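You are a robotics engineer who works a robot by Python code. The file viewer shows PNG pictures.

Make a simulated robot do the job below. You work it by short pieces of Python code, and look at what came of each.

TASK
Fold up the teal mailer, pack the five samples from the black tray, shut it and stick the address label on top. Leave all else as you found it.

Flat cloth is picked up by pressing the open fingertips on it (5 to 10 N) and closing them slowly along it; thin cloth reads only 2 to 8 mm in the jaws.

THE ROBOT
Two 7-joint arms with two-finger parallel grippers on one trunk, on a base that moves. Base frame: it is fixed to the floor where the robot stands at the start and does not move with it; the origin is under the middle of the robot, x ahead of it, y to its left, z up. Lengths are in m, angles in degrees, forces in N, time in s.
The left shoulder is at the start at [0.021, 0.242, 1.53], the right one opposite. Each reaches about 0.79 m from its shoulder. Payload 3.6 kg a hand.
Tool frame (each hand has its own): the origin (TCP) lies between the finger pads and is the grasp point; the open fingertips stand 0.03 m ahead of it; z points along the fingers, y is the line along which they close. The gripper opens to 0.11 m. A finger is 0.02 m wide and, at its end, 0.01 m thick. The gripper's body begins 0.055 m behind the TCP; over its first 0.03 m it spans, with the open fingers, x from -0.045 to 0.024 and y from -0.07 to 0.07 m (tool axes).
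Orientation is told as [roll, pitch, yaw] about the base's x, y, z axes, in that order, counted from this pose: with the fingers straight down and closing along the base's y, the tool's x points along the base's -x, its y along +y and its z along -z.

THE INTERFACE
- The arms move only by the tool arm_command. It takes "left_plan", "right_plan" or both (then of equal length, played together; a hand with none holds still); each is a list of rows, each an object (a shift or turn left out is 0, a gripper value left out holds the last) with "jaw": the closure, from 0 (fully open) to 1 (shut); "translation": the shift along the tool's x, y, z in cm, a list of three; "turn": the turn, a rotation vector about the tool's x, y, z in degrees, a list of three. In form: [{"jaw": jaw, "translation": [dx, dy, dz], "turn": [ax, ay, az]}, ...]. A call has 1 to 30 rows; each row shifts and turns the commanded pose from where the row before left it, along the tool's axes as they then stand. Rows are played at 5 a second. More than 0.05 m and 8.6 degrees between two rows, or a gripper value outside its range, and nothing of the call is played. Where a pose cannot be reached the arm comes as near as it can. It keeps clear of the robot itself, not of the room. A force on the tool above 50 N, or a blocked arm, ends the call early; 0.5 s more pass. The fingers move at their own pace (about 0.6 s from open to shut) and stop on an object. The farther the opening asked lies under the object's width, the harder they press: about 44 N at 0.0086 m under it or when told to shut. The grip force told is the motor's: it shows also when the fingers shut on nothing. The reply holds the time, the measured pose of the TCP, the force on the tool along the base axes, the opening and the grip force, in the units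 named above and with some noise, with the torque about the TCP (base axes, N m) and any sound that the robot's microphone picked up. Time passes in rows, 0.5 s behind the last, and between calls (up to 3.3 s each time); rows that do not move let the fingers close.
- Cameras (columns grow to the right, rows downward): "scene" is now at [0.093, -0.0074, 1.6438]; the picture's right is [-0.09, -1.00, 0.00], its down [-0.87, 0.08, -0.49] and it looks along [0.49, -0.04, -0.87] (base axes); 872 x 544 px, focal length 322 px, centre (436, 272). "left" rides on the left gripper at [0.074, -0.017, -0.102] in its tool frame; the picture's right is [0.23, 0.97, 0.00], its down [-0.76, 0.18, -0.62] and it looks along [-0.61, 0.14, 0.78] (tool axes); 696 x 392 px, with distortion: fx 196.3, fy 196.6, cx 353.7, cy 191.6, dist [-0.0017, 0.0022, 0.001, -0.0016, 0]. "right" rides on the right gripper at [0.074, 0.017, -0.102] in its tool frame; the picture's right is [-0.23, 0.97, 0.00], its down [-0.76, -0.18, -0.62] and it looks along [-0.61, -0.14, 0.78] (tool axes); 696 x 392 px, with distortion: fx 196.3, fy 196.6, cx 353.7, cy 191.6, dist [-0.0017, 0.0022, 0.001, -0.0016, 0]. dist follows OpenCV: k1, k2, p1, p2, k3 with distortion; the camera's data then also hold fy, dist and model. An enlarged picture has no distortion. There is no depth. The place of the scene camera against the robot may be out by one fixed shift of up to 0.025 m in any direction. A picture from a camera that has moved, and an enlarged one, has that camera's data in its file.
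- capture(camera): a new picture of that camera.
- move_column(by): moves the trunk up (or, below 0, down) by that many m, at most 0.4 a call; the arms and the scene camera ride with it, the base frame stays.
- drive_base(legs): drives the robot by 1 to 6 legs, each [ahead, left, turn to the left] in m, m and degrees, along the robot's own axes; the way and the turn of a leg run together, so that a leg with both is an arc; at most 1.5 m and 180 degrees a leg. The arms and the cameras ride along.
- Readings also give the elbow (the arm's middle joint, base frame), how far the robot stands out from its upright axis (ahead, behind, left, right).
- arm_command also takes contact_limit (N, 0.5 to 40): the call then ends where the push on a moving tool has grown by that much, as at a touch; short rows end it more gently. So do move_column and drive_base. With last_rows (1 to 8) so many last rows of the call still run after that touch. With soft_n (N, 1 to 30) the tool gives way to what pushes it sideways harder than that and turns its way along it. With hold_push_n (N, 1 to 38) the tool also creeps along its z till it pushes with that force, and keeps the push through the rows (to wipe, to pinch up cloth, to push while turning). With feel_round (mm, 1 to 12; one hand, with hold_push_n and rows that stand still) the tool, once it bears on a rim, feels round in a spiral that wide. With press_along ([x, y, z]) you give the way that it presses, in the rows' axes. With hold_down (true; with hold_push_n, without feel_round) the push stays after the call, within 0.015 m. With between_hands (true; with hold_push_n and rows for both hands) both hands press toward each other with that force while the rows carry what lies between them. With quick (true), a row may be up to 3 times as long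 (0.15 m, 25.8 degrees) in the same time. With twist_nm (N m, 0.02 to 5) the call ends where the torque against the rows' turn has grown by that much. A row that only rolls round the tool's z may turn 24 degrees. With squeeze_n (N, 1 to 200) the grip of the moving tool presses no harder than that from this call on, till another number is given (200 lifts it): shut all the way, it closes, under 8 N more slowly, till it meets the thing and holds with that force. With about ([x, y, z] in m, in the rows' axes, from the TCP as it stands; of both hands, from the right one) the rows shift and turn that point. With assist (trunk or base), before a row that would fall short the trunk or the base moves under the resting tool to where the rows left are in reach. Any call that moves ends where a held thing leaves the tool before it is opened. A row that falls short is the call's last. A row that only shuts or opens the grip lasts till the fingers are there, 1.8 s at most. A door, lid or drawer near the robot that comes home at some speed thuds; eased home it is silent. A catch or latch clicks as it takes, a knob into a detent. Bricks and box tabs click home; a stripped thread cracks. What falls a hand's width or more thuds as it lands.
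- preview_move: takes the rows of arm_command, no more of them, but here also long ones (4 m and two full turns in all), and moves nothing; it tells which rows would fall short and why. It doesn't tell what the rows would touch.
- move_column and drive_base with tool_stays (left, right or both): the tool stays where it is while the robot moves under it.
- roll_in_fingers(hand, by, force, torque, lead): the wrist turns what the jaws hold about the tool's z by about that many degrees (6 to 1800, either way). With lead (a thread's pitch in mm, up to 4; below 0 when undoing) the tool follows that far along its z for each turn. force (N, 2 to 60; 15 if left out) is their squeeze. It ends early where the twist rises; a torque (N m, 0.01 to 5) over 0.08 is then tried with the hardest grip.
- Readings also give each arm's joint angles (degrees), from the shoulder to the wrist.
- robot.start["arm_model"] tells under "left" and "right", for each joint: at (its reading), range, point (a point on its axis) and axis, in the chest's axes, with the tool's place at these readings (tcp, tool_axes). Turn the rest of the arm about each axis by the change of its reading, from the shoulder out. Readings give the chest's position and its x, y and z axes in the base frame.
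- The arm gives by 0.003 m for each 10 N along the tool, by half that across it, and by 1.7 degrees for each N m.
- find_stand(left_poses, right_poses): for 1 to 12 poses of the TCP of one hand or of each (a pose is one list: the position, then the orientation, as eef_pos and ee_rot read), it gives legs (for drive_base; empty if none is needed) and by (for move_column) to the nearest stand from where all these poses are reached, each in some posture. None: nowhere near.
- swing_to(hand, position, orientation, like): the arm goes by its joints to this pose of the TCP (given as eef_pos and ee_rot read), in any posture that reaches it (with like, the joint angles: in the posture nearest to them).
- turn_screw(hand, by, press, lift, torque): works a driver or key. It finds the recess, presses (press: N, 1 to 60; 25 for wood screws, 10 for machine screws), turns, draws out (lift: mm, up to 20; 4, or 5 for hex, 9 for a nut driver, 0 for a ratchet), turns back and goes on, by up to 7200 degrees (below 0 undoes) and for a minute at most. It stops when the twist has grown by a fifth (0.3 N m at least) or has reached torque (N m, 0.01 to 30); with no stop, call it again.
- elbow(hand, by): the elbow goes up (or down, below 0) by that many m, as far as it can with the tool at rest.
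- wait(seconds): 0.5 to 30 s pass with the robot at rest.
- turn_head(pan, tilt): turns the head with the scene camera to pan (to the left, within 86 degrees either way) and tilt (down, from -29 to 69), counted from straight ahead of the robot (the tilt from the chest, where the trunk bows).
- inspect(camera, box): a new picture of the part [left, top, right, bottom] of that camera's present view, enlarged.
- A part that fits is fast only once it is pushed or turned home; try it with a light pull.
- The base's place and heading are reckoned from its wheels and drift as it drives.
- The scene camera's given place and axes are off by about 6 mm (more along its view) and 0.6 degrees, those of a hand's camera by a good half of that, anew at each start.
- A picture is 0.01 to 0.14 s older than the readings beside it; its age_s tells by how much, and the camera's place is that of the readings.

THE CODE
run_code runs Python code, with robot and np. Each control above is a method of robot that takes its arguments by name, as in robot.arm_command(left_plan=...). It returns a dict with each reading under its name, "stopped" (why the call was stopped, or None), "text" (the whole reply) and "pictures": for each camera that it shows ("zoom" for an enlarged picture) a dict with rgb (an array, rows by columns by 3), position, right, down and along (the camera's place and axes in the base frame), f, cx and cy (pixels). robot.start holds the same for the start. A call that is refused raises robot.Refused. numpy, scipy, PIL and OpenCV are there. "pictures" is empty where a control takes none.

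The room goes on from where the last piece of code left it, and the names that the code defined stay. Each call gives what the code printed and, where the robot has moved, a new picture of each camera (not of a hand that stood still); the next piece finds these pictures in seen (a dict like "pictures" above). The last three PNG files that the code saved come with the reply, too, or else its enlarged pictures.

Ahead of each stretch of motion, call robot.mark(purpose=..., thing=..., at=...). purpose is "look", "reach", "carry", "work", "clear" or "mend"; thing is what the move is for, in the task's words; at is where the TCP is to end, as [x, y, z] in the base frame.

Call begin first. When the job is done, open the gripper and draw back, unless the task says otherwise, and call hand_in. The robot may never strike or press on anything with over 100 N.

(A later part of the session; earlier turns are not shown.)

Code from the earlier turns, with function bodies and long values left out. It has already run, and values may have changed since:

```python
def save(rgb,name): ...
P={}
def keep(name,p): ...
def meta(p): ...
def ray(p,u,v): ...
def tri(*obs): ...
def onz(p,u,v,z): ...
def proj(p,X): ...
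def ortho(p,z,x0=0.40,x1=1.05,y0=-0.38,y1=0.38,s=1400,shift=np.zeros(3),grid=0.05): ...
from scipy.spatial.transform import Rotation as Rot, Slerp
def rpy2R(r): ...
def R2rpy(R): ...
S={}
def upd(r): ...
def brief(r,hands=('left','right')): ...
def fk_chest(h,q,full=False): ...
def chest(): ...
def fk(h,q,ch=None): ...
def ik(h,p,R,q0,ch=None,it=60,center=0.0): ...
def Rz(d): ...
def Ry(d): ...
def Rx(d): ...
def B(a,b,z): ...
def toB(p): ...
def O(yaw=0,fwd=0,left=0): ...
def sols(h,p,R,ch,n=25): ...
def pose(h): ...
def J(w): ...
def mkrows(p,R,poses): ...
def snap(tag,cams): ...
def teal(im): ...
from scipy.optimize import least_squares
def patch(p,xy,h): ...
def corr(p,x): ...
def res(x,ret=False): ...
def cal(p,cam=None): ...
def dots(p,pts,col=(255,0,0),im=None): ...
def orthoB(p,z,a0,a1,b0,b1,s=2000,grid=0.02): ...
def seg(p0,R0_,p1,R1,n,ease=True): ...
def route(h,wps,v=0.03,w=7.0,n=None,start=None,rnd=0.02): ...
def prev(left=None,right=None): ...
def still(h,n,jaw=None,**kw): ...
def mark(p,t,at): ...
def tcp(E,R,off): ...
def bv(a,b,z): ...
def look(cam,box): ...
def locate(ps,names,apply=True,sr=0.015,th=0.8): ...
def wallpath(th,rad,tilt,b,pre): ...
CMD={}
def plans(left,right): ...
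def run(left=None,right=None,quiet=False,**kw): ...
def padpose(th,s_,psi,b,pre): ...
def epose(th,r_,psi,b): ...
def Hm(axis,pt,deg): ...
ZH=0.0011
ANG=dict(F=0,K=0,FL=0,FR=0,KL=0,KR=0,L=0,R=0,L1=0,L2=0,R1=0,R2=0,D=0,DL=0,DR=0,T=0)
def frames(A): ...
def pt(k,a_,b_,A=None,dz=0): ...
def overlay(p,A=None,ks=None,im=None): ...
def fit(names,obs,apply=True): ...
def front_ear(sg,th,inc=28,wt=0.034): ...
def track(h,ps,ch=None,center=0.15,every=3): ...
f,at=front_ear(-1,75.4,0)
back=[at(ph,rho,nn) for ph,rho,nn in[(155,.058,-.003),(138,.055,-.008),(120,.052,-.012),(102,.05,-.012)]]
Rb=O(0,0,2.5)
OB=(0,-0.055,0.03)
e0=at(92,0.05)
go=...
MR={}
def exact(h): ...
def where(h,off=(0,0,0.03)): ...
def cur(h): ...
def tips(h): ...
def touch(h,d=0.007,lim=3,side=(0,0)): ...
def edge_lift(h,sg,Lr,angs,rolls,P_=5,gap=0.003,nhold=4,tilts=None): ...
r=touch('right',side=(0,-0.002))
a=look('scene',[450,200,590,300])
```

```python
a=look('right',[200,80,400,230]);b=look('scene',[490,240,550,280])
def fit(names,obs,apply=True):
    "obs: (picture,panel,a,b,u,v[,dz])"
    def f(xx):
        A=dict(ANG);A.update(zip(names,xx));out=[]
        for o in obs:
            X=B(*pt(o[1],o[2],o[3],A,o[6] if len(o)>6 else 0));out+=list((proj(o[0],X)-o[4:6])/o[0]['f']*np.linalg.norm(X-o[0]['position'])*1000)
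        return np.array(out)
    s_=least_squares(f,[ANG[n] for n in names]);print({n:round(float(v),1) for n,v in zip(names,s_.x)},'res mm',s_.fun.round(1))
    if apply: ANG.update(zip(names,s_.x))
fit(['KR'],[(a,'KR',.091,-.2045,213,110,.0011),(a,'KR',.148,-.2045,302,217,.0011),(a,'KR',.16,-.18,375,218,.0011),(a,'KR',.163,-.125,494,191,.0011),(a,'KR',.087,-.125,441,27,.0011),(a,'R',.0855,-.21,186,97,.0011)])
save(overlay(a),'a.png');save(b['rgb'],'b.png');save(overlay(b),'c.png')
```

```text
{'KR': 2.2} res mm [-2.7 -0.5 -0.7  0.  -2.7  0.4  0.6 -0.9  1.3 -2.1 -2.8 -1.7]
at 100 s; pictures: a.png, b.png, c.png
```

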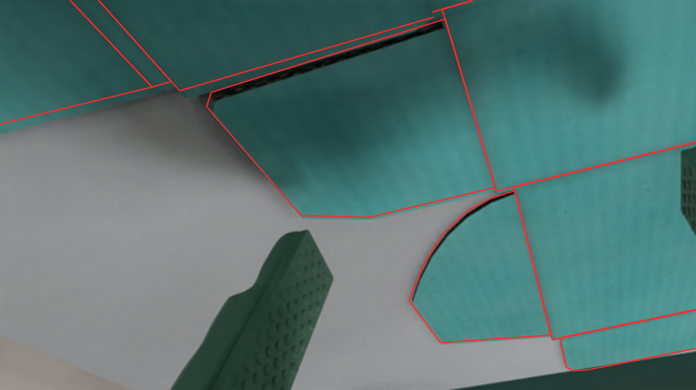

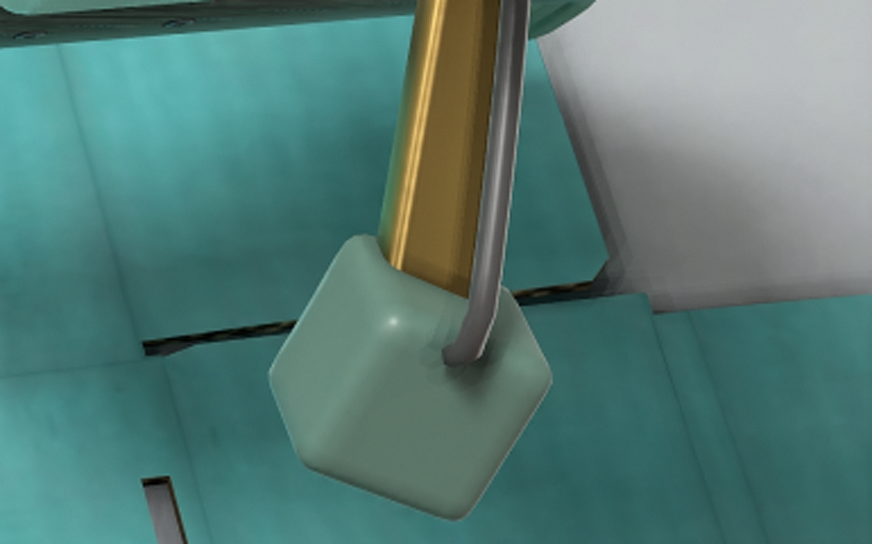

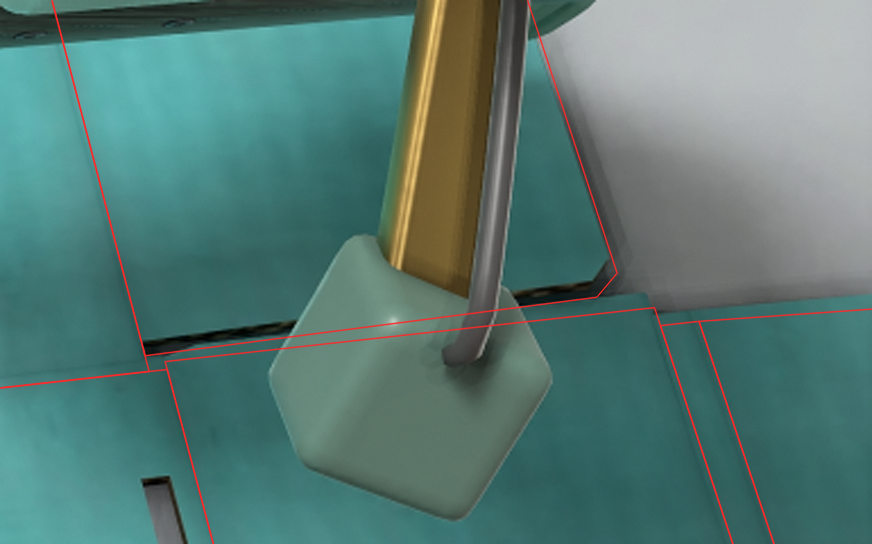

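```python
ANG['KR']=0
still('left',3,hold_push_n=30,hold_down=True)
a=look('scene',[285,215,620,385]);locate([a],['sLf','sRb','tLb','tLf','tRb','tRf','jBL'],sr=0.01)
Rb=O(0,0,2.5);CMD['right']=None
mark('mend','right back ear edge',tcp(B(.12,-.205,0),Rb,OB))
run(right=route('right',[(tcp(B(.12,-.208,.03),O(0,8,2.5),OB),O(0,8,2.5)),(tcp(B(.12,-.209,.005),Rb,OB),Rb)],v=0.02,w=6,rnd=0.006),quiet=True);print(where('right',OB))
r=touch('right',d=0.008)
a=look('right',[230,130,350,220]);save(a['rgb'],'a.png')
```

```text
t 101.1 stopped None
left [0.6028 0.0639 0.832 ] [0.  0.2 5.4] F [-3.0, 3.8, 31.8] M [0.11, 0.1, 0.15] w 0.0601 gf 0.0 
   q [62.5, 11.9, -99.2, 78.1, 85.7, -83.1, 99.3] el [0.4902, 0.3034, 1.1301]
  >> left joints allow a turn about the tool's z of: [270.0, -70.0]
   sLf 0.98 [ 0.5 -1. ]
   tLb 1.0 [-1. -1.]
   tLf 1.0 [ 0.  -1.5]
   tRb 1.0 [2.  1.5]
   tRf 1.0 [2.5 0.5]
   jBL 1.0 [-0.5  0. ]
shift mm [ 0.8 -0.3] turn 0.28
[ 0.12   -0.2061  0.004 ]
touch: stopped in row 7 (right hand): [ 0.1206 -0.1531  0.0021] [0.0, 0.4, 0.0]
at 105 s; pictures: scene, right, a.png
```

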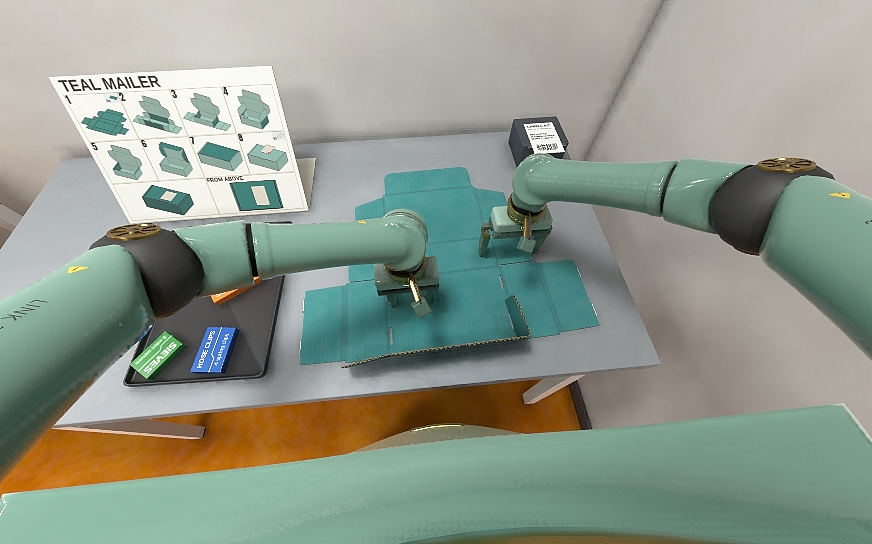

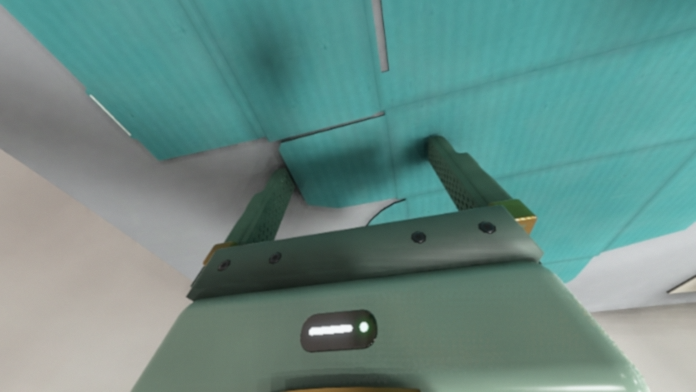

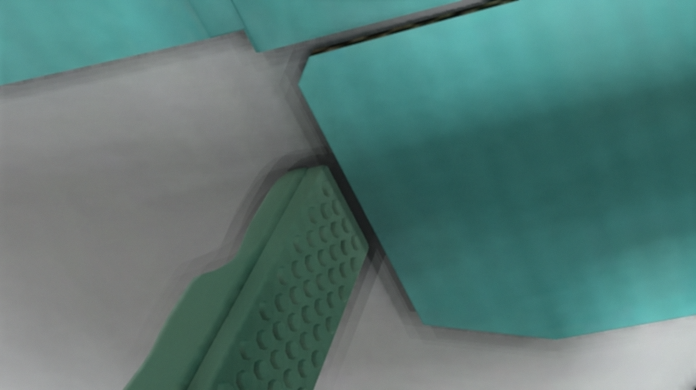

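```python
p,R=exact('right');CMD['right']=(p,R)
mark('work','right back ear',p+bv(0,0,.012))
p1=p+bv(0,0,-0.001)
run(right=[[p1,R,None],[p1,R,None]]+[[p1,R,1.0]]*5,squeeze_n=4)
a=look('right',[230,130,350,220]);save(a['rgb'],'a.png')
```

```text
t 110.8 stopped None
right [ 0.7209 -0.1579  0.833 ] [1.7 0.1 5.6] F [1.3, -8.1, 0.1] M [-0.24, -0.04, 0.07] w 0.094 gf 3.8 
   q [67.6, 26.0, -99.2, 62.9, 98.0, -71.0, 59.2] el [0.5309, -0.325, 1.1643]
  >> right joints allow a turn about the tool's z of: [110.0, -230.0]
at 111 s; pictures: scene, right, a.png
```

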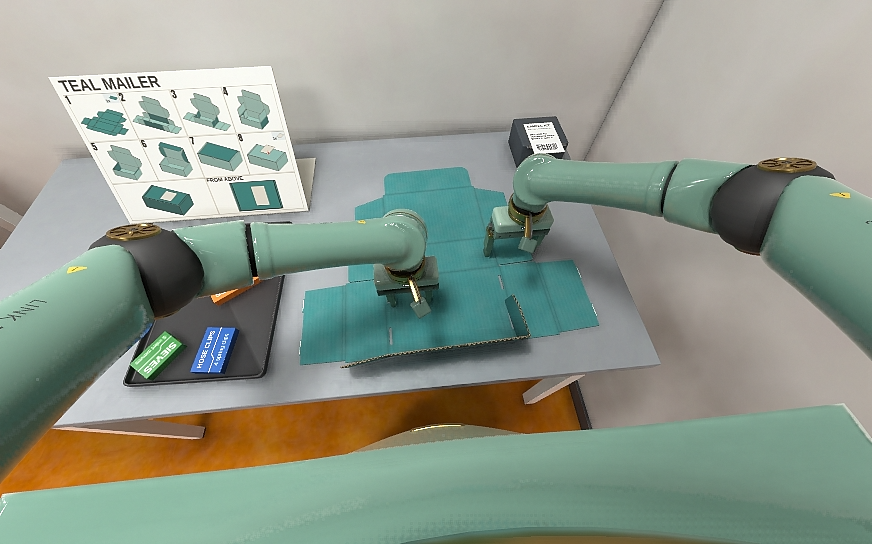

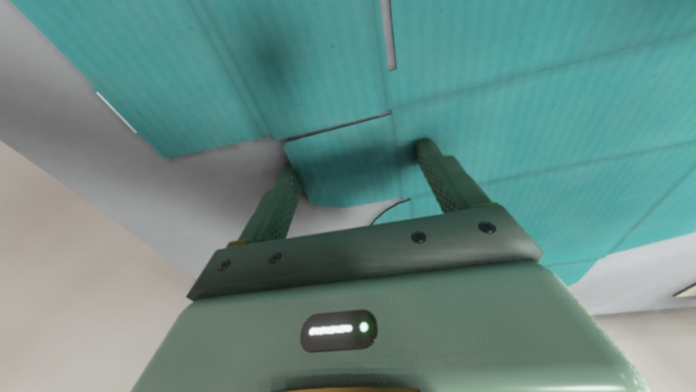

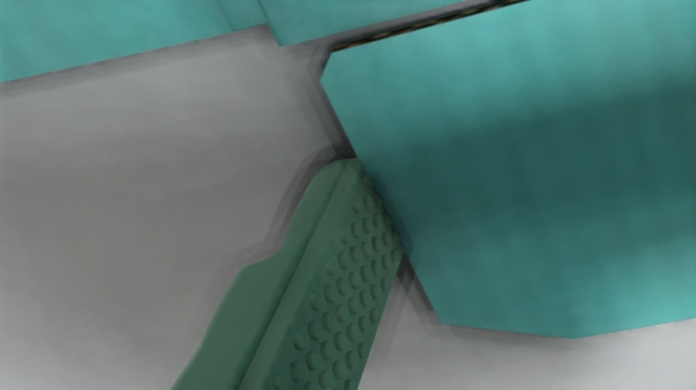

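```python
p,R=cur('right');Lr=0.0795;pk=p.copy()
ps=[[p+bv(0,Lr*(1-np.cos(t)),Lr*np.sin(t)),R,None] for t in np.radians([0.5,1.2,2.2,3.6,5.5,8,11,14,17,19,20])]
run(right=ps)
a=look('right',[230,130,350,220]);save(a['rgb'],'a.png')
a=look('scene',[470,215,560,280]);save(a['rgb'],'b.png')
```

```text
t 115.4 stopped None
right [ 0.7208 -0.1539  0.8583] [1.7 0.1 5.6] F [-1.4, -5.3, 1.8] M [-0.3, 0.05, -0.03] w 0.0937 gf 3.3 
   q [70.4, 27.7, -99.1, 68.0, 99.4, -74.5, 63.4] el [0.5312, -0.3353, 1.179]
  >> right joints allow a turn about the tool's z of: [110.0, -230.0]
at 116 s; pictures: scene, right, a.png, b.png
```

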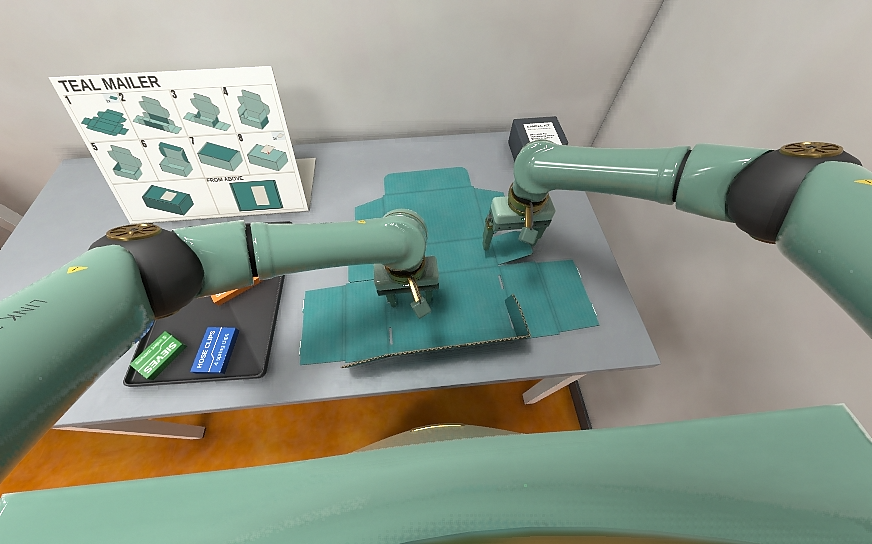

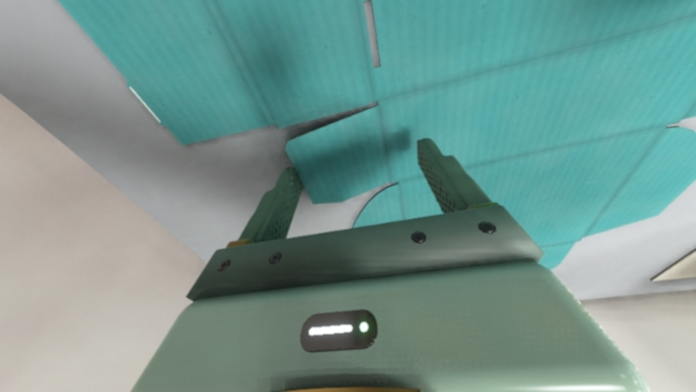

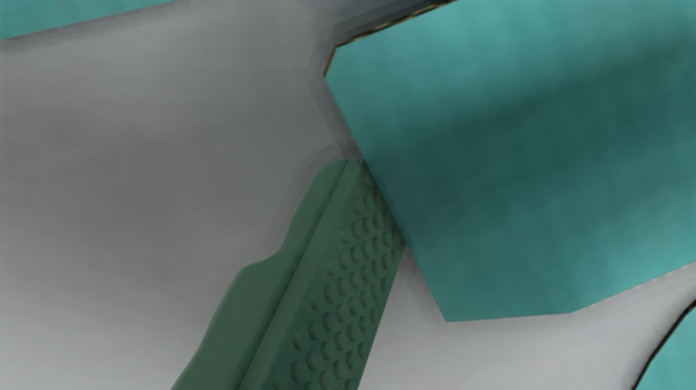

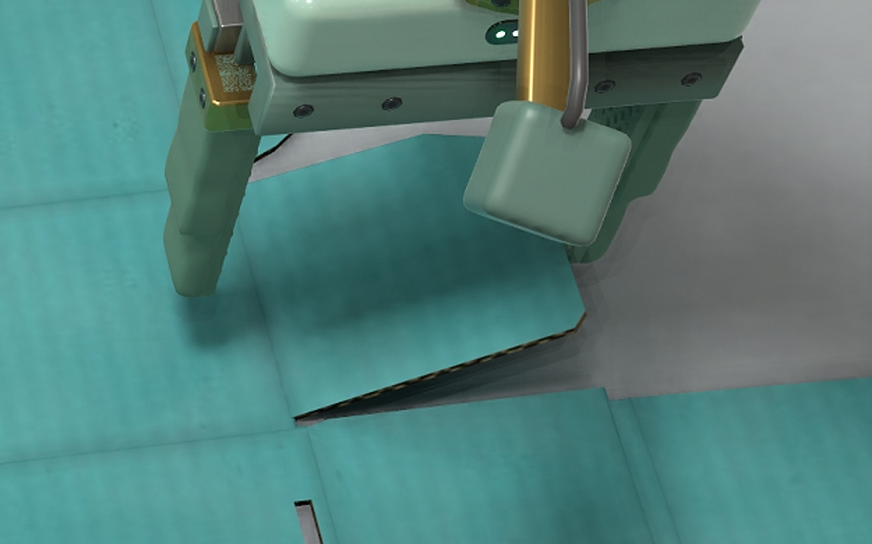

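```python
ps=[[pk+bv(0,Lr*(1-np.cos(t)),Lr*np.sin(t)),R,None] for t in np.radians([23,27,32,37,42,46,49,50])]
mark('work','right back ear',ps[-1][0])
run(right=ps);print(where('right',(0,-S['right_grip_width']/2,.03)))
a=look('right',[230,100,400,220]);save(a['rgb'],'a.png')
a=look('scene',[465,205,555,270]);save(a['rgb'],'b.png')
```

```text
t 118.6 stopped None
right [ 0.7187 -0.1254  0.8938] [2.3 0.1 5.6] F [-0.5, -0.2, 1.3] M [-0.05, -0.01, 0.05] w 0.0694 gf 0.7 
   q [73.8, 27.3, -98.8, 73.2, 101.4, -78.5, 69.4] el [0.5386, -0.3289, 1.1962]
  >> right joints allow a turn about the tool's z of: [100.0, -240.0]
[ 0.12   -0.1573  0.0616]
at 119 s; pictures: scene, right, a.png, b.png
```

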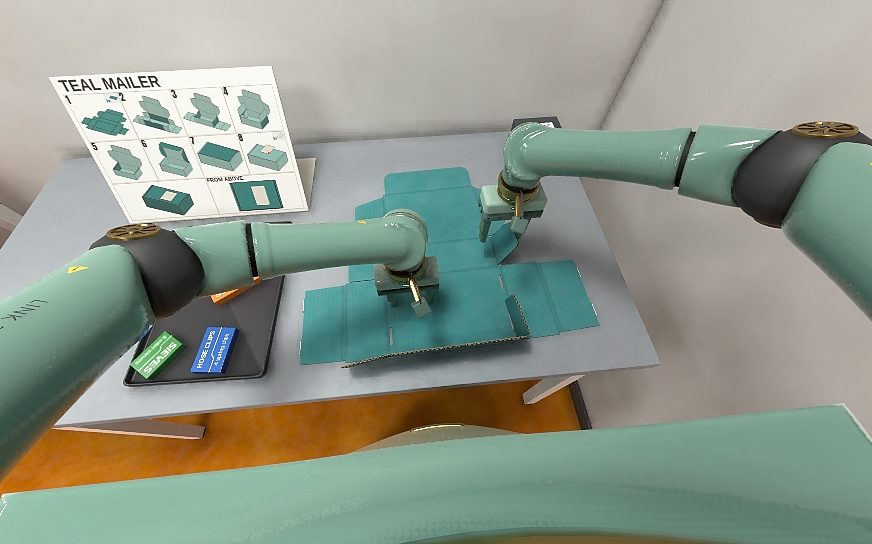

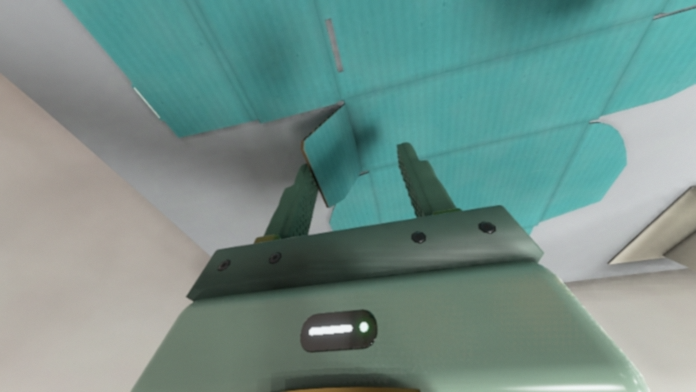

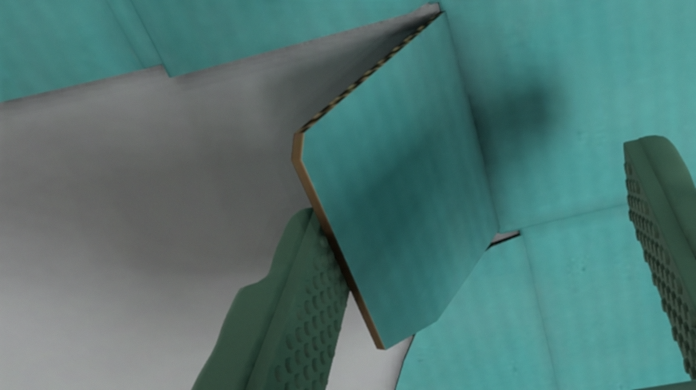

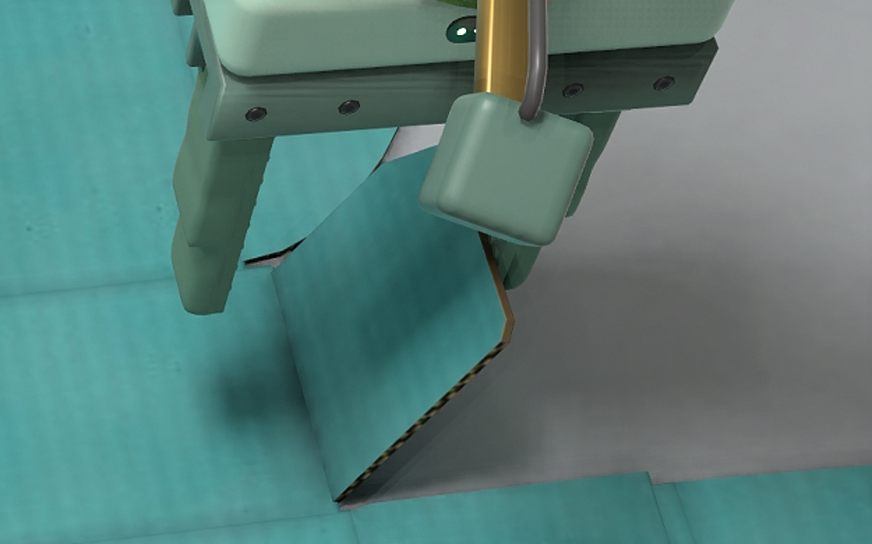

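```python
r=robot.wait(seconds=0.5);brief(r,['right']);print(where('right',(0,-S['right_grip_width']/2,.03)),toB(CMD['right'][0]+CMD['right'][1]@np.array([0,0,.03])),where('right'))
a=look('right',[230,100,450,220]);save(a['rgb'],'a.png')
```

```text
t 121.4 stopped None
right [ 0.7186 -0.1259  0.894 ] [2.5 0.  5.9] F [0.2, -0.8, -0.5] M [-0.03, -0.02, 0.0] w 0.0283 gf 0.1 
   q [73.8, 27.5, -98.8, 73.5, 101.1, -78.4, 69.3] el [0.5405, -0.3299, 1.1945]
[ 0.1218 -0.139   0.0622] [ 0.12057214 -0.12468792  0.06202035] [ 0.1218 -0.1249  0.0628]
at 121 s; pictures: scene, right, a.png
```

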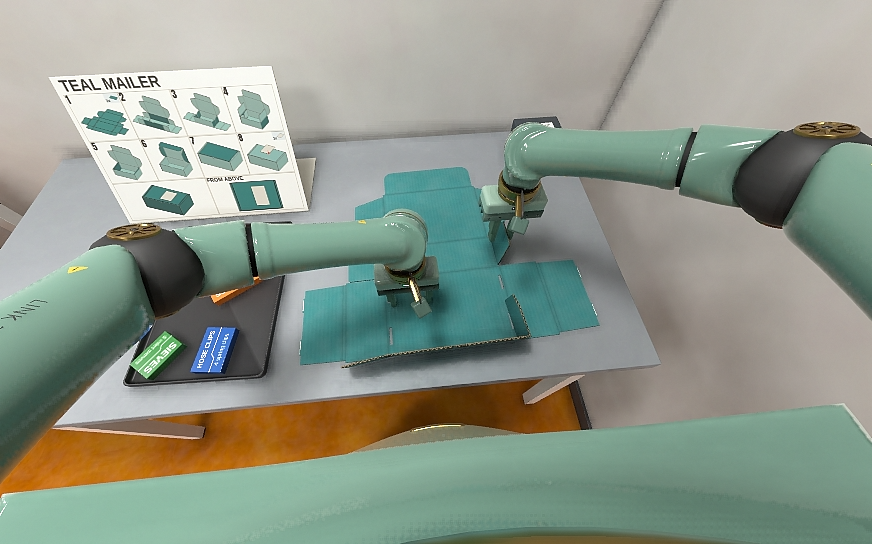

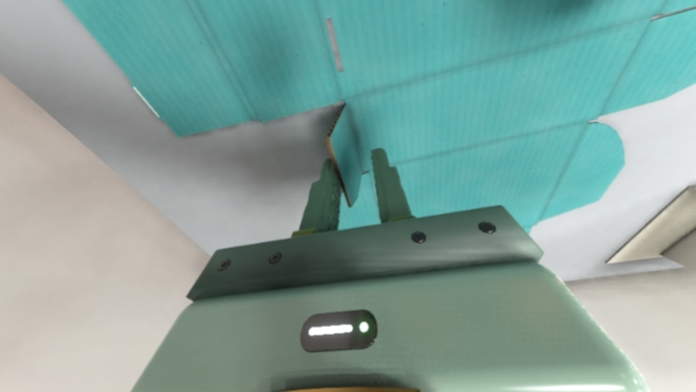

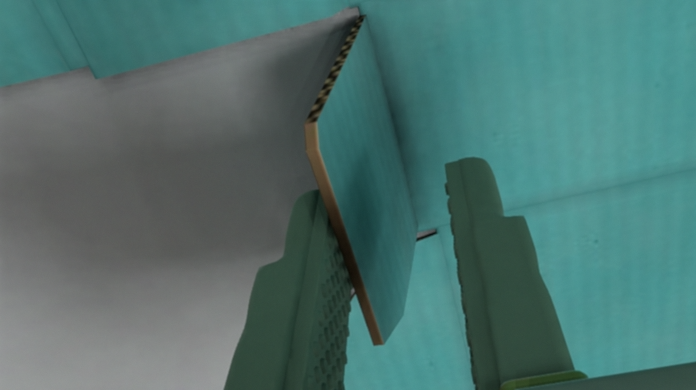

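```python
def earpose(sg,phi,rho,w,tl,a_=0.12):
    t=np.radians(phi);R=O(0,0,-sg*tl)
    E=B(a_,sg*(.125+rho*np.cos(t)+.0012*np.sin(t)),ZH+rho*np.sin(t)-.0012*np.cos(t))
    return [tcp(E,R,(0,sg*w/2,.03)),R,J(w)]
ps=[earpose(-1,ph,0.06,0.04,tl) for ph,tl in zip([82,92,103,114,125,136,146,155,162,166,168],[3,4,5,6,7,8,9,10,10,10,10])]
mark('work','right back ear',ps[-1][0])
run(right=ps+[ps[-1]]*3,squeeze_n=200);print(where('right',(0,-0.02,.03)))
a=look('right',[230,100,450,220]);save(a['rgb'],'a.png');P['e1']=a
ps=[earpose(-1,ph,0.06,0.04,tl) for ph,tl in zip([160,146,130,114,98,84,74],[10,9,8,6,5,3,2.5])]
run(right=ps)
a=look('scene',[465,205,555,270]);save(a['rgb'],'b.png');P['e2']=a
a=look('right',[230,100,450,220]);save(a['rgb'],'c.png');P['e3']=a
```

```text
t 124.4 stopped None
right [ 0.7089 -0.0545  0.8484] [10.1  0.   5.9] F [0.6, -0.1, -0.1] M [-0.03, 0.0, 0.0] w 0.0402 gf 0.1 
   q [66.6, 17.8, -95.0, 62.5, 99.4, -70.2, 63.2] el [0.5333, -0.2785, 1.1548]
  >> right joints allow a turn about the tool's z of: [110.0, -230.0]
[ 0.1193 -0.0669  0.0164]
t 126.2 stopped None
right [ 0.7183 -0.1251  0.8925] [2.7 0.1 5.8] F [-0.7, -0.3, -1.2] M [-0.02, 0.04, 0.0] w 0.0402 gf 0.1 
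   q [73.5, 27.5, -98.5, 73.3, 101.3, -78.2, 68.9] el [0.5426, -0.3328, 1.1938]
  >> right joints allow a turn about the tool's z of: [100.0, -240.0]
at 126 s; pictures: scene, right, a.png, b.png, c.png
```

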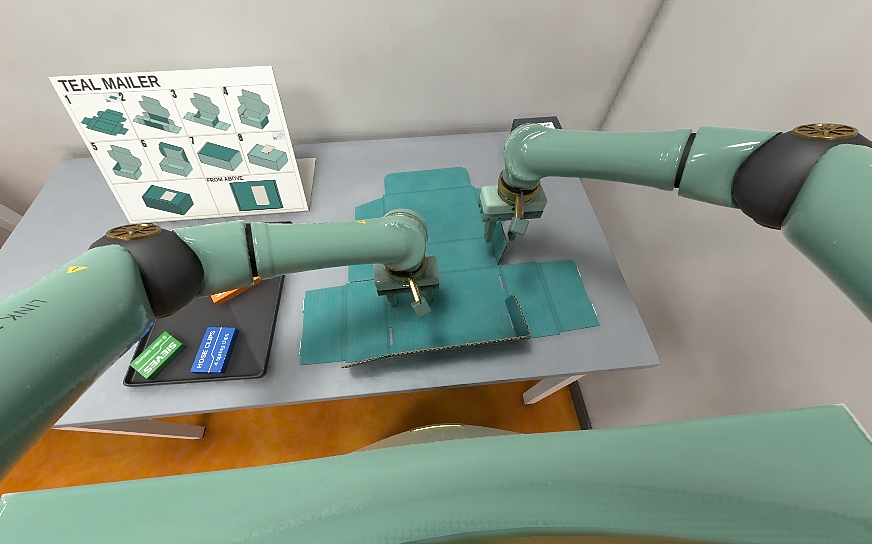

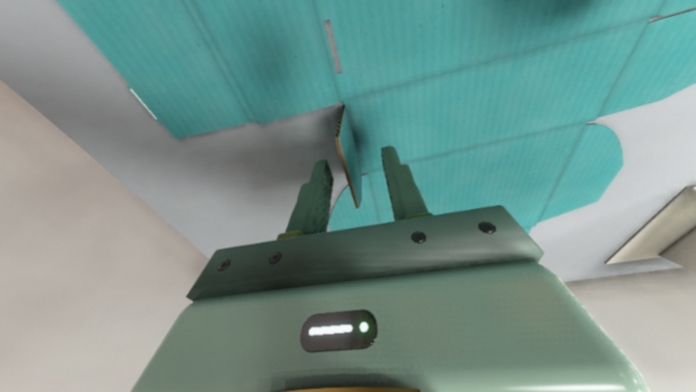

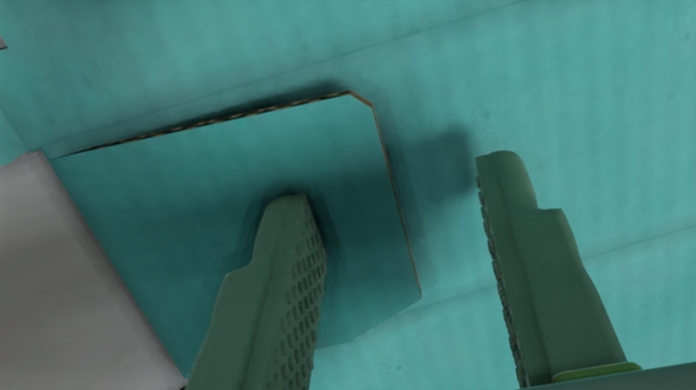

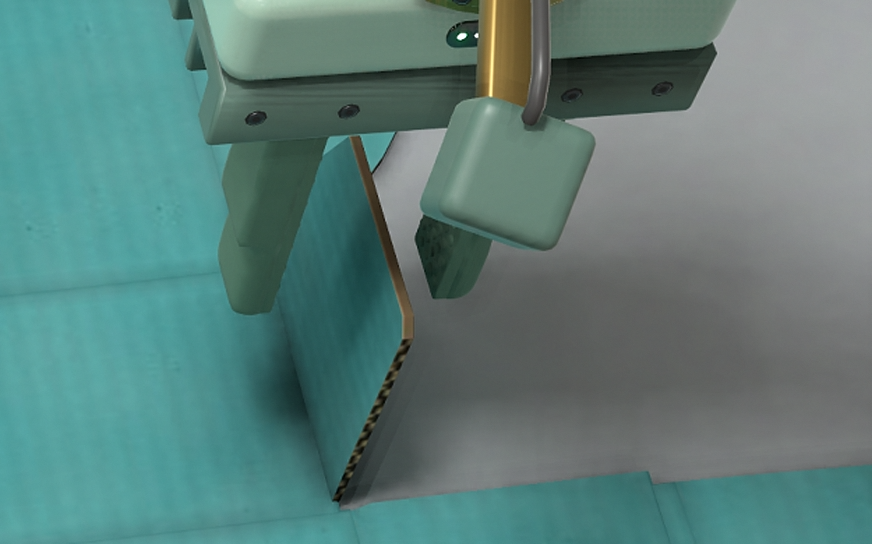

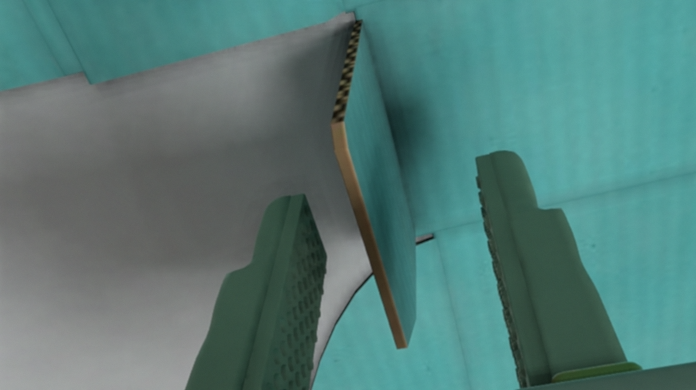

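```python
ANG['KR']=165
fit(['KR'],[(P['e1'],'KR',.091,-.2045,372,105,-.0011),(P['e1'],'KR',.148,-.2045,420,298,-.0011)])
ANG['KR']=88
fit(['KR'],[(P['e2'],'KR',.091,-.2045,408,316),(P['e2'],'KR',.148,-.2045,356,137),(P['e3'],'KR',.148,-.2045,403,347),(P['e3'],'KR',.091,-.2045,341,150)])
a=look('scene',[325,280,545,390]);save(overlay(a),'a.png');save(overlay(P['e2']),'b.png');save(overlay(P['e3']),'c.png')
```

```text
{'KR': 168.7} res mm [-1.1 -0.4 -0.4  0.2]
{'KR': 86.8} res mm [ 0.   0.8 -0.6 -0.7 -0.1  1.8 -0.2  0.2]
at 126 s; pictures: a.png, b.png, c.png
```

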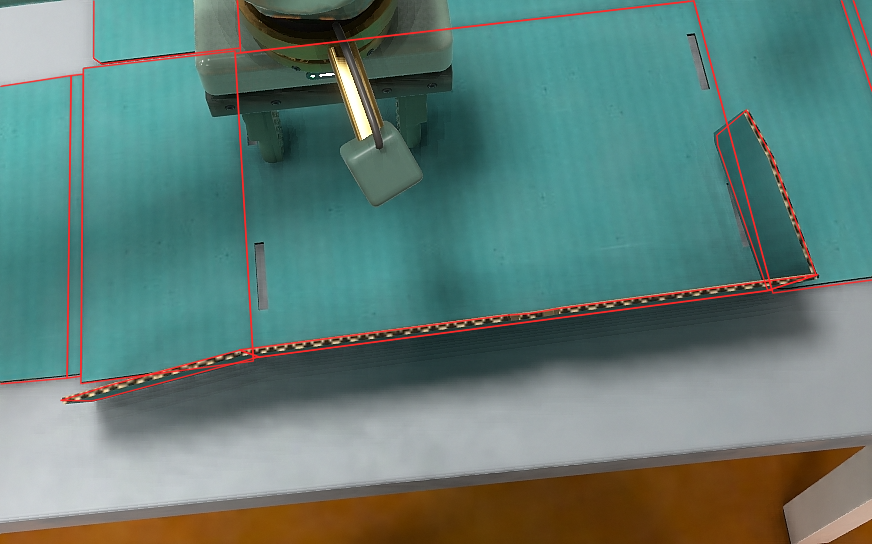

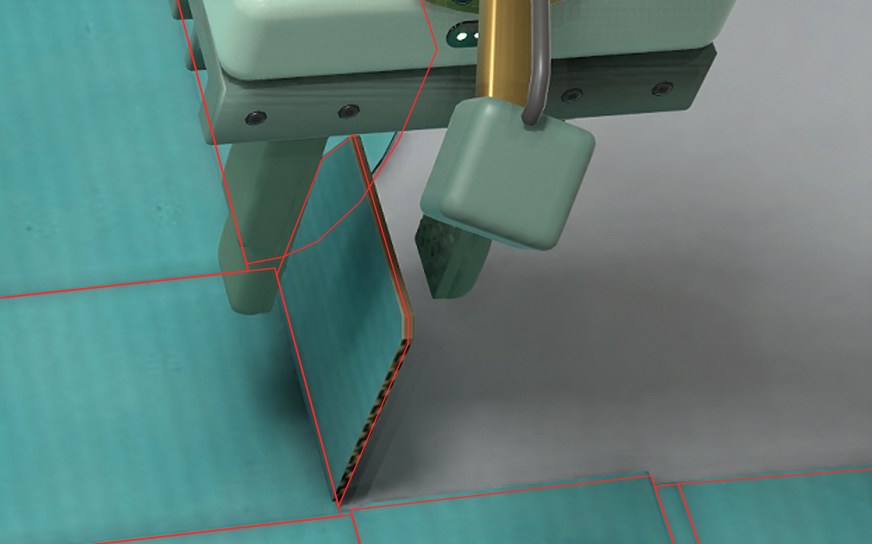

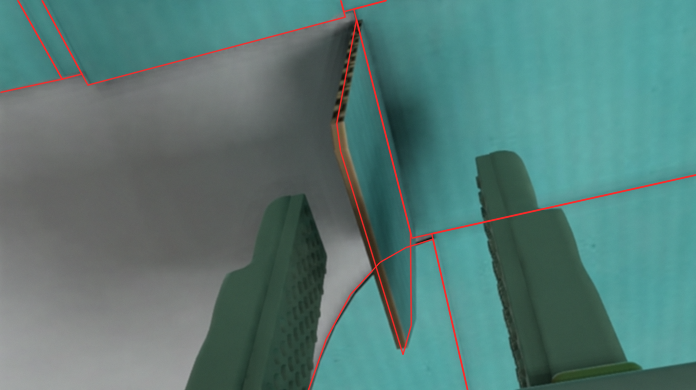

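```python
p,R=exact('left');CMD['left']=(p+np.array([0,0,-0.009]),R)
f,at=front_ear(1,ANG['F'],0);st=f(0.058,-0.036,-0.048)
Lp=route('left',[(p+bv(0,0,.03),R),(B(-.03,.14,.135),O(-45,7,0),J(0.03)),(f(0.055,-0.034,-0.046,0.09)[0],st[1],st[2]),st],v=0.03,n=20)
pr,Rr=cur('right')
Rp=route('right',[(pr+bv(0,0,.034),Rr),(B(.06,-.085,.125),O(),J(0.09)),(B(.008,-.045,.09),O()),(B(.008,-.045,.03+.006),O())],v=0.03,n=20)
r=prev(Lp,Rp)
if 'every row' in r['text']:
    mark('reach','left front ear; base (hold down)',st[0])
    run(Lp,Rp)
    mark('work','teal mailer base (hold down)',B(.008,-.045,.032))
    still('right',6,hold_push_n=26,hold_down=True);CMD['right']=None
    print(where('right'),where('left'),toB(st[0]+st[1]@[0,0,.03]))
    a=look('scene',[285,215,620,385]);locate([a],['sLf','sLb','tLb','tRb','tRf','jBL','eBL'],sr=0.01);save(overlay(a),'a.png')
```

```text
preview: every row is in reach
t 130.7 stopped None
left [0.4268 0.1569 0.8518] [ 12.9   0.1 -84.5] F [0.1, -0.5, 0.0] M [0.0, 0.01, 0.01] w 0.012 gf 0.0 
   q [62.4, 32.9, -122.0, 127.2, 52.9, -94.1, 53.7] el [0.445, 0.4157, 1.1372]
right [ 0.5984 -0.058   0.8364] [0.1 0.1 5.9] F [0.3, -0.9, 0.2] M [0.0, 0.0, -0.02] w 0.0896 gf 0.0 
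   q [68.2, 22.4, -107.4, 90.0, 85.4, -76.2, 96.5] el [0.5326, -0.3059, 1.1621]
  >> left joints allow a turn about the tool's z of: [240.0, -210.0]
  >> right joints allow a turn about the tool's z of: [70.0, -270.0]
t 132.1 stopped None
right [ 0.5987 -0.0576  0.833 ] [0.  0.  5.8] F [-1.9, -6.1, 27.3] M [-0.12, 0.12, -0.01] w 0.0897 gf 0.2 
   q [67.6, 22.0, -107.3, 88.7, 85.0, -75.9, 95.9] el [0.5331, -0.3051, 1.1565]
  >> right joints allow a turn about the tool's z of: [80.0, -260.0]
[ 0.0094 -0.0458  0.0029] [-0.1336  0.1845  0.0215] [-0.13269621  0.183       0.02452391]
   sLf 0.99 [-0.5  0. ]
   sLb 0.99 [-1.  0.]
   tLb 1.0 [-1.5 -0.5]
   tRb 1.0 [-0.5  1.5]
   tRf 0.99 [0.  1.5]
   jBL 1.0 [-1.  0.]
   eBL 1.0 [-1.  0.]
shift mm [-0.7  0.3] turn 0.07
at 132 s; pictures: scene, right, left, a.png
```

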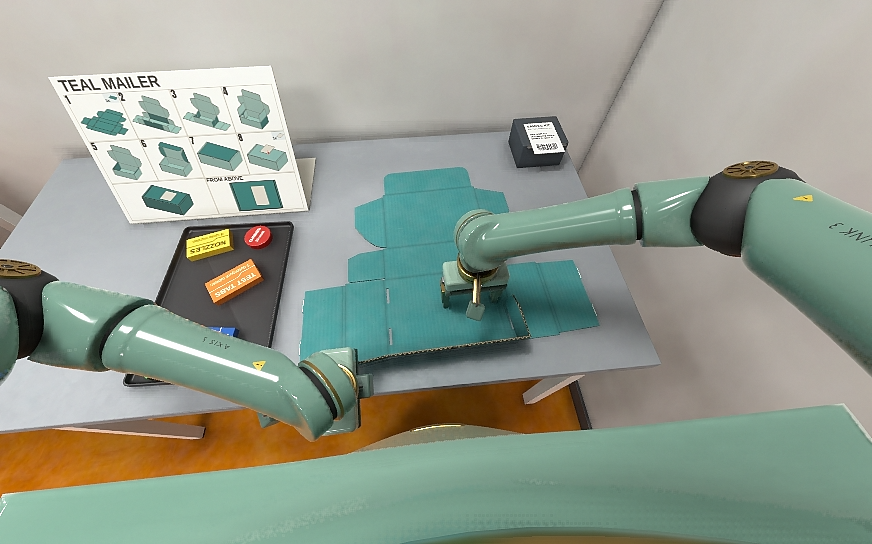

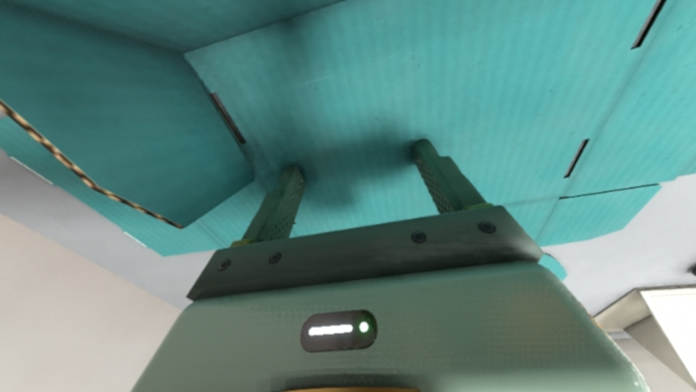

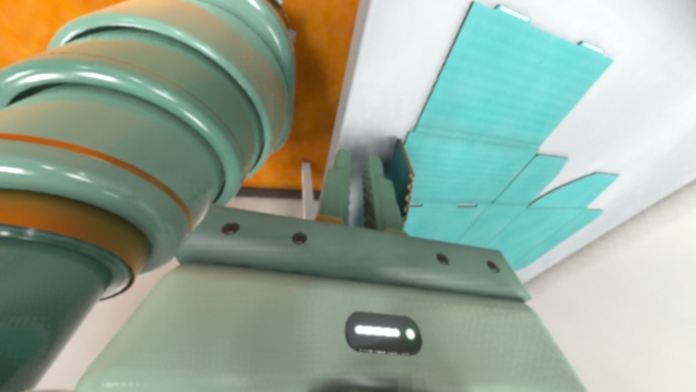

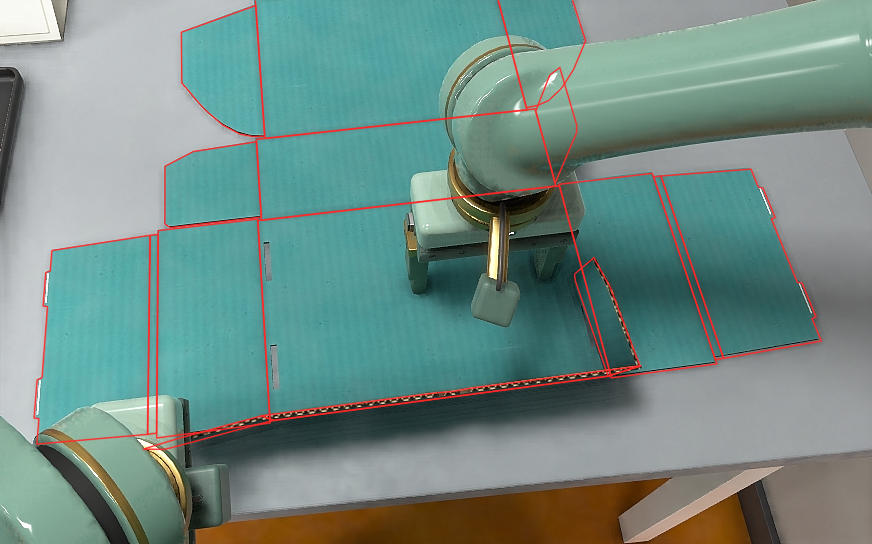

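```python
def sync(h):
    p1,R1=exact(h);p2,R2=pose(h);CMD[h]=((p1+p2)/2,Slerp([0,1],Rot.from_matrix([R1,R2]))(0.5).as_matrix());return CMD[h]
sync('left')
f,at=front_ear(1,ANG['F'],0)
sweep=[at(ph,0.05) for ph in[-9,4,16,28,40,52,64,76,88,100,112]]+[at(ph,rho,nn) for ph,rho,nn in[(124,.052,-.009),(135,.054,-.006),(145,.056,-.003),(154,.058,-.0015),(161,.06,-.0012),(167,.06,-.0012)]]
r=prev(left=sweep)
mark('work','left front ear',sweep[-1][0])
r=run(left=sweep+[sweep[-1]]*7)
a=look('left',[230,90,460,240]);save(a['rgb'],'a.png')
if not r['stopped']:
    back=[at(ph,rho,nn) for ph,rho,nn in[(155,.058,-.003),(138,.055,-.008),(120,.052,-.012),(102,.05,-.012)]]
    RbL=O(0,0,-2.8);OL=(0,0.055,0.03)
    e0=at(90,0.05);e0[0]=e0[0]+bv(-.002,.004,.025)
    go=route('left',[(e0[0],e0[1],e0[2]),(B(-.04,.155,.135),O(-60,8,-2),0.0),(tcp(B(.11,.21,.035),RbL,OL),RbL),(tcp(B(.12,.21,.005),RbL,OL),RbL)],start=back[-1][:2],v=0.035)
    r=prev(left=back+go)
    mark('reach','left back ear',go[-1][0])
    run(left=back+go);print(where('left',OL))
    a=look('scene',[300,215,470,385]);save(a['rgb'],'b.png');P['e2']=a
    a=look('left',[350,130,470,220]);save(a['rgb'],'c.png')
```

```text
preview: every row is in reach
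t 137.6 stopped None
left [0.4866 0.0542 0.8655] [ 13.5   0.3 -83.7] F [-1.0, 0.8, 1.6] M [-0.01, 0.05, 0.0] w 0.0157 gf 1.9 
   q [66.1, 13.8, -114.5, 111.7, 68.4, -95.7, 53.5] el [0.4933, 0.3199, 1.1406]
  >> left joints allow a turn about the tool's z of: [240.0, -180.0]
preview: every row is in reach
t 142.4 stopped None
left [0.6889 0.1586 0.8371] [-2.7  0.1  6.4] F [0.1, 1.0, 0.2] M [0.0, 0.0, 0.01] w 0.1099 gf 0.0 
   q [65.7, 18.1, -95.9, 63.4, 94.0, -74.9, 73.5] el [0.492, 0.3398, 1.1528]
  >> left joints allow a turn about the tool's z of: [240.0, -100.0]
[0.1217 0.2108 0.0032]
at 142 s; pictures: scene, left, a.png, b.png, c.png
```

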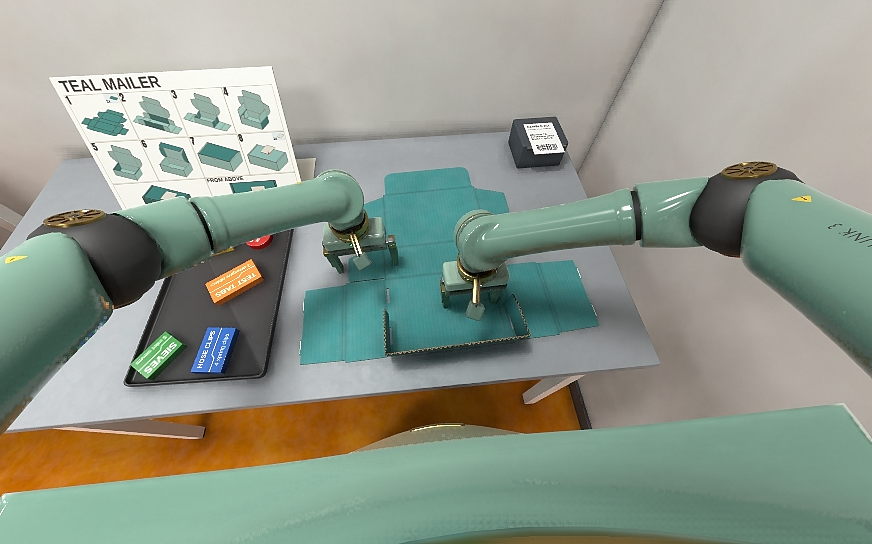

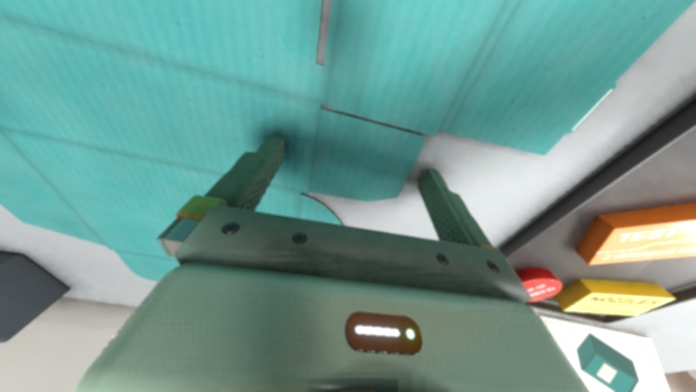

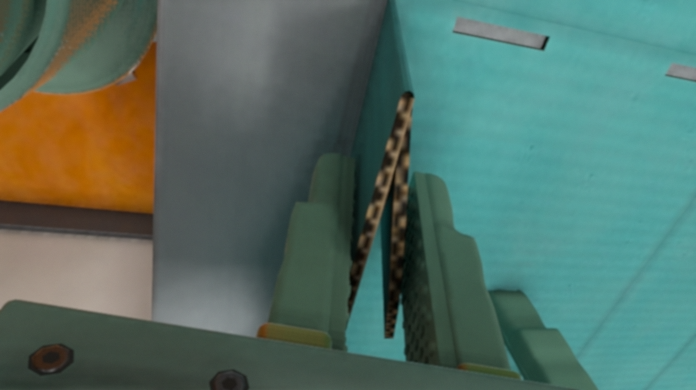

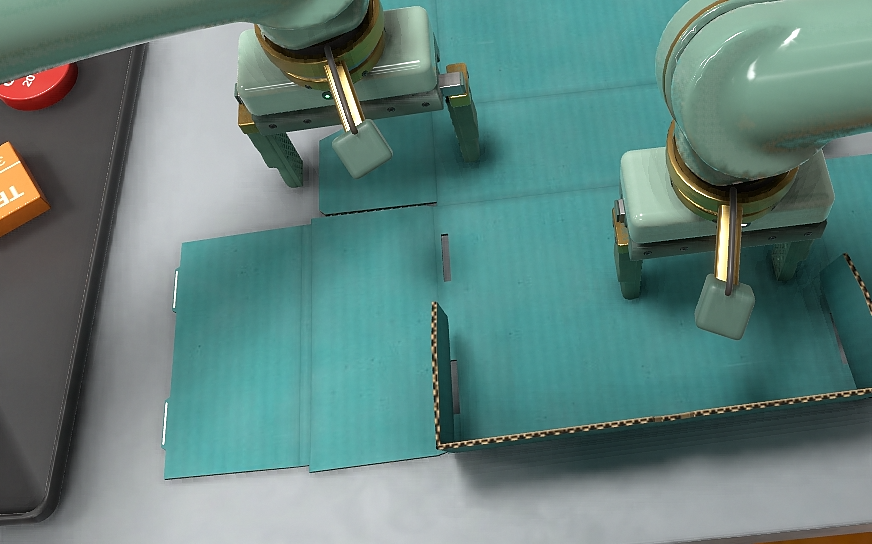

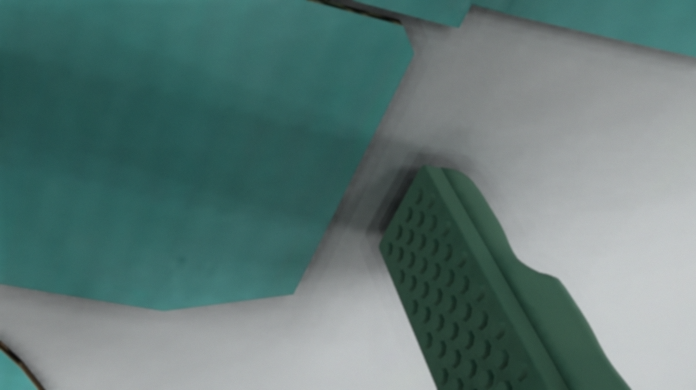

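```python
ANG['FL']=92
fit(['F','FL'],[(P['e2'],'F',-.165,.125,439,447),(P['e2'],'F',-.165,.011,655,419),(P['e2'],'FL',-.148,.2045,434,303)])
mark('reach','left back ear edge',tcp(B(.12,.206,0),RbL,OL))
sync('left')
r=touch('left',d=0.008,side=(0,-0.004))
def grab_edge(h,sq=4):
    p,R=exact(h);p1=p+bv(0,0,-0.0012);CMD[h]=(p,R)
    r=run(**{h:[[p1,R,None],[p1,R,1.0],[p1,R,None],[p1,R,None],[p1,R,None]]},squeeze_n=sq);return r
if r['stopped']:
    mark('work','left back ear',B(.12,.125,.09))
    grab_edge('left')
a=look('left',[350,130,470,220]);save(a['rgb'],'a.png')
```

```text
{'F': 77.0, 'FL': 92.3} res mm [-1.4  0.3 -1.3  0.1 -0.  -0.1]
touch: stopped in row 8 (left hand):  [0.1222 0.1529 0.0022] [-0.2, -0.6, -0.4]
t 150.3 stopped None
left [0.6892 0.158  0.832 ] [-2.4 -0.3  6.2] F [-0.5, 5.5, -0.8] M [0.16, 0.03, -0.01] w 0.0903 gf 3.2 
   q [65.2, 17.3, -96.0, 62.2, 93.3, -74.5, 73.4] el [0.4901, 0.3338, 1.1483]
  >> left joints allow a turn about the tool's z of: [240.0, -100.0]
at 150 s; pictures: scene, left, a.png
```

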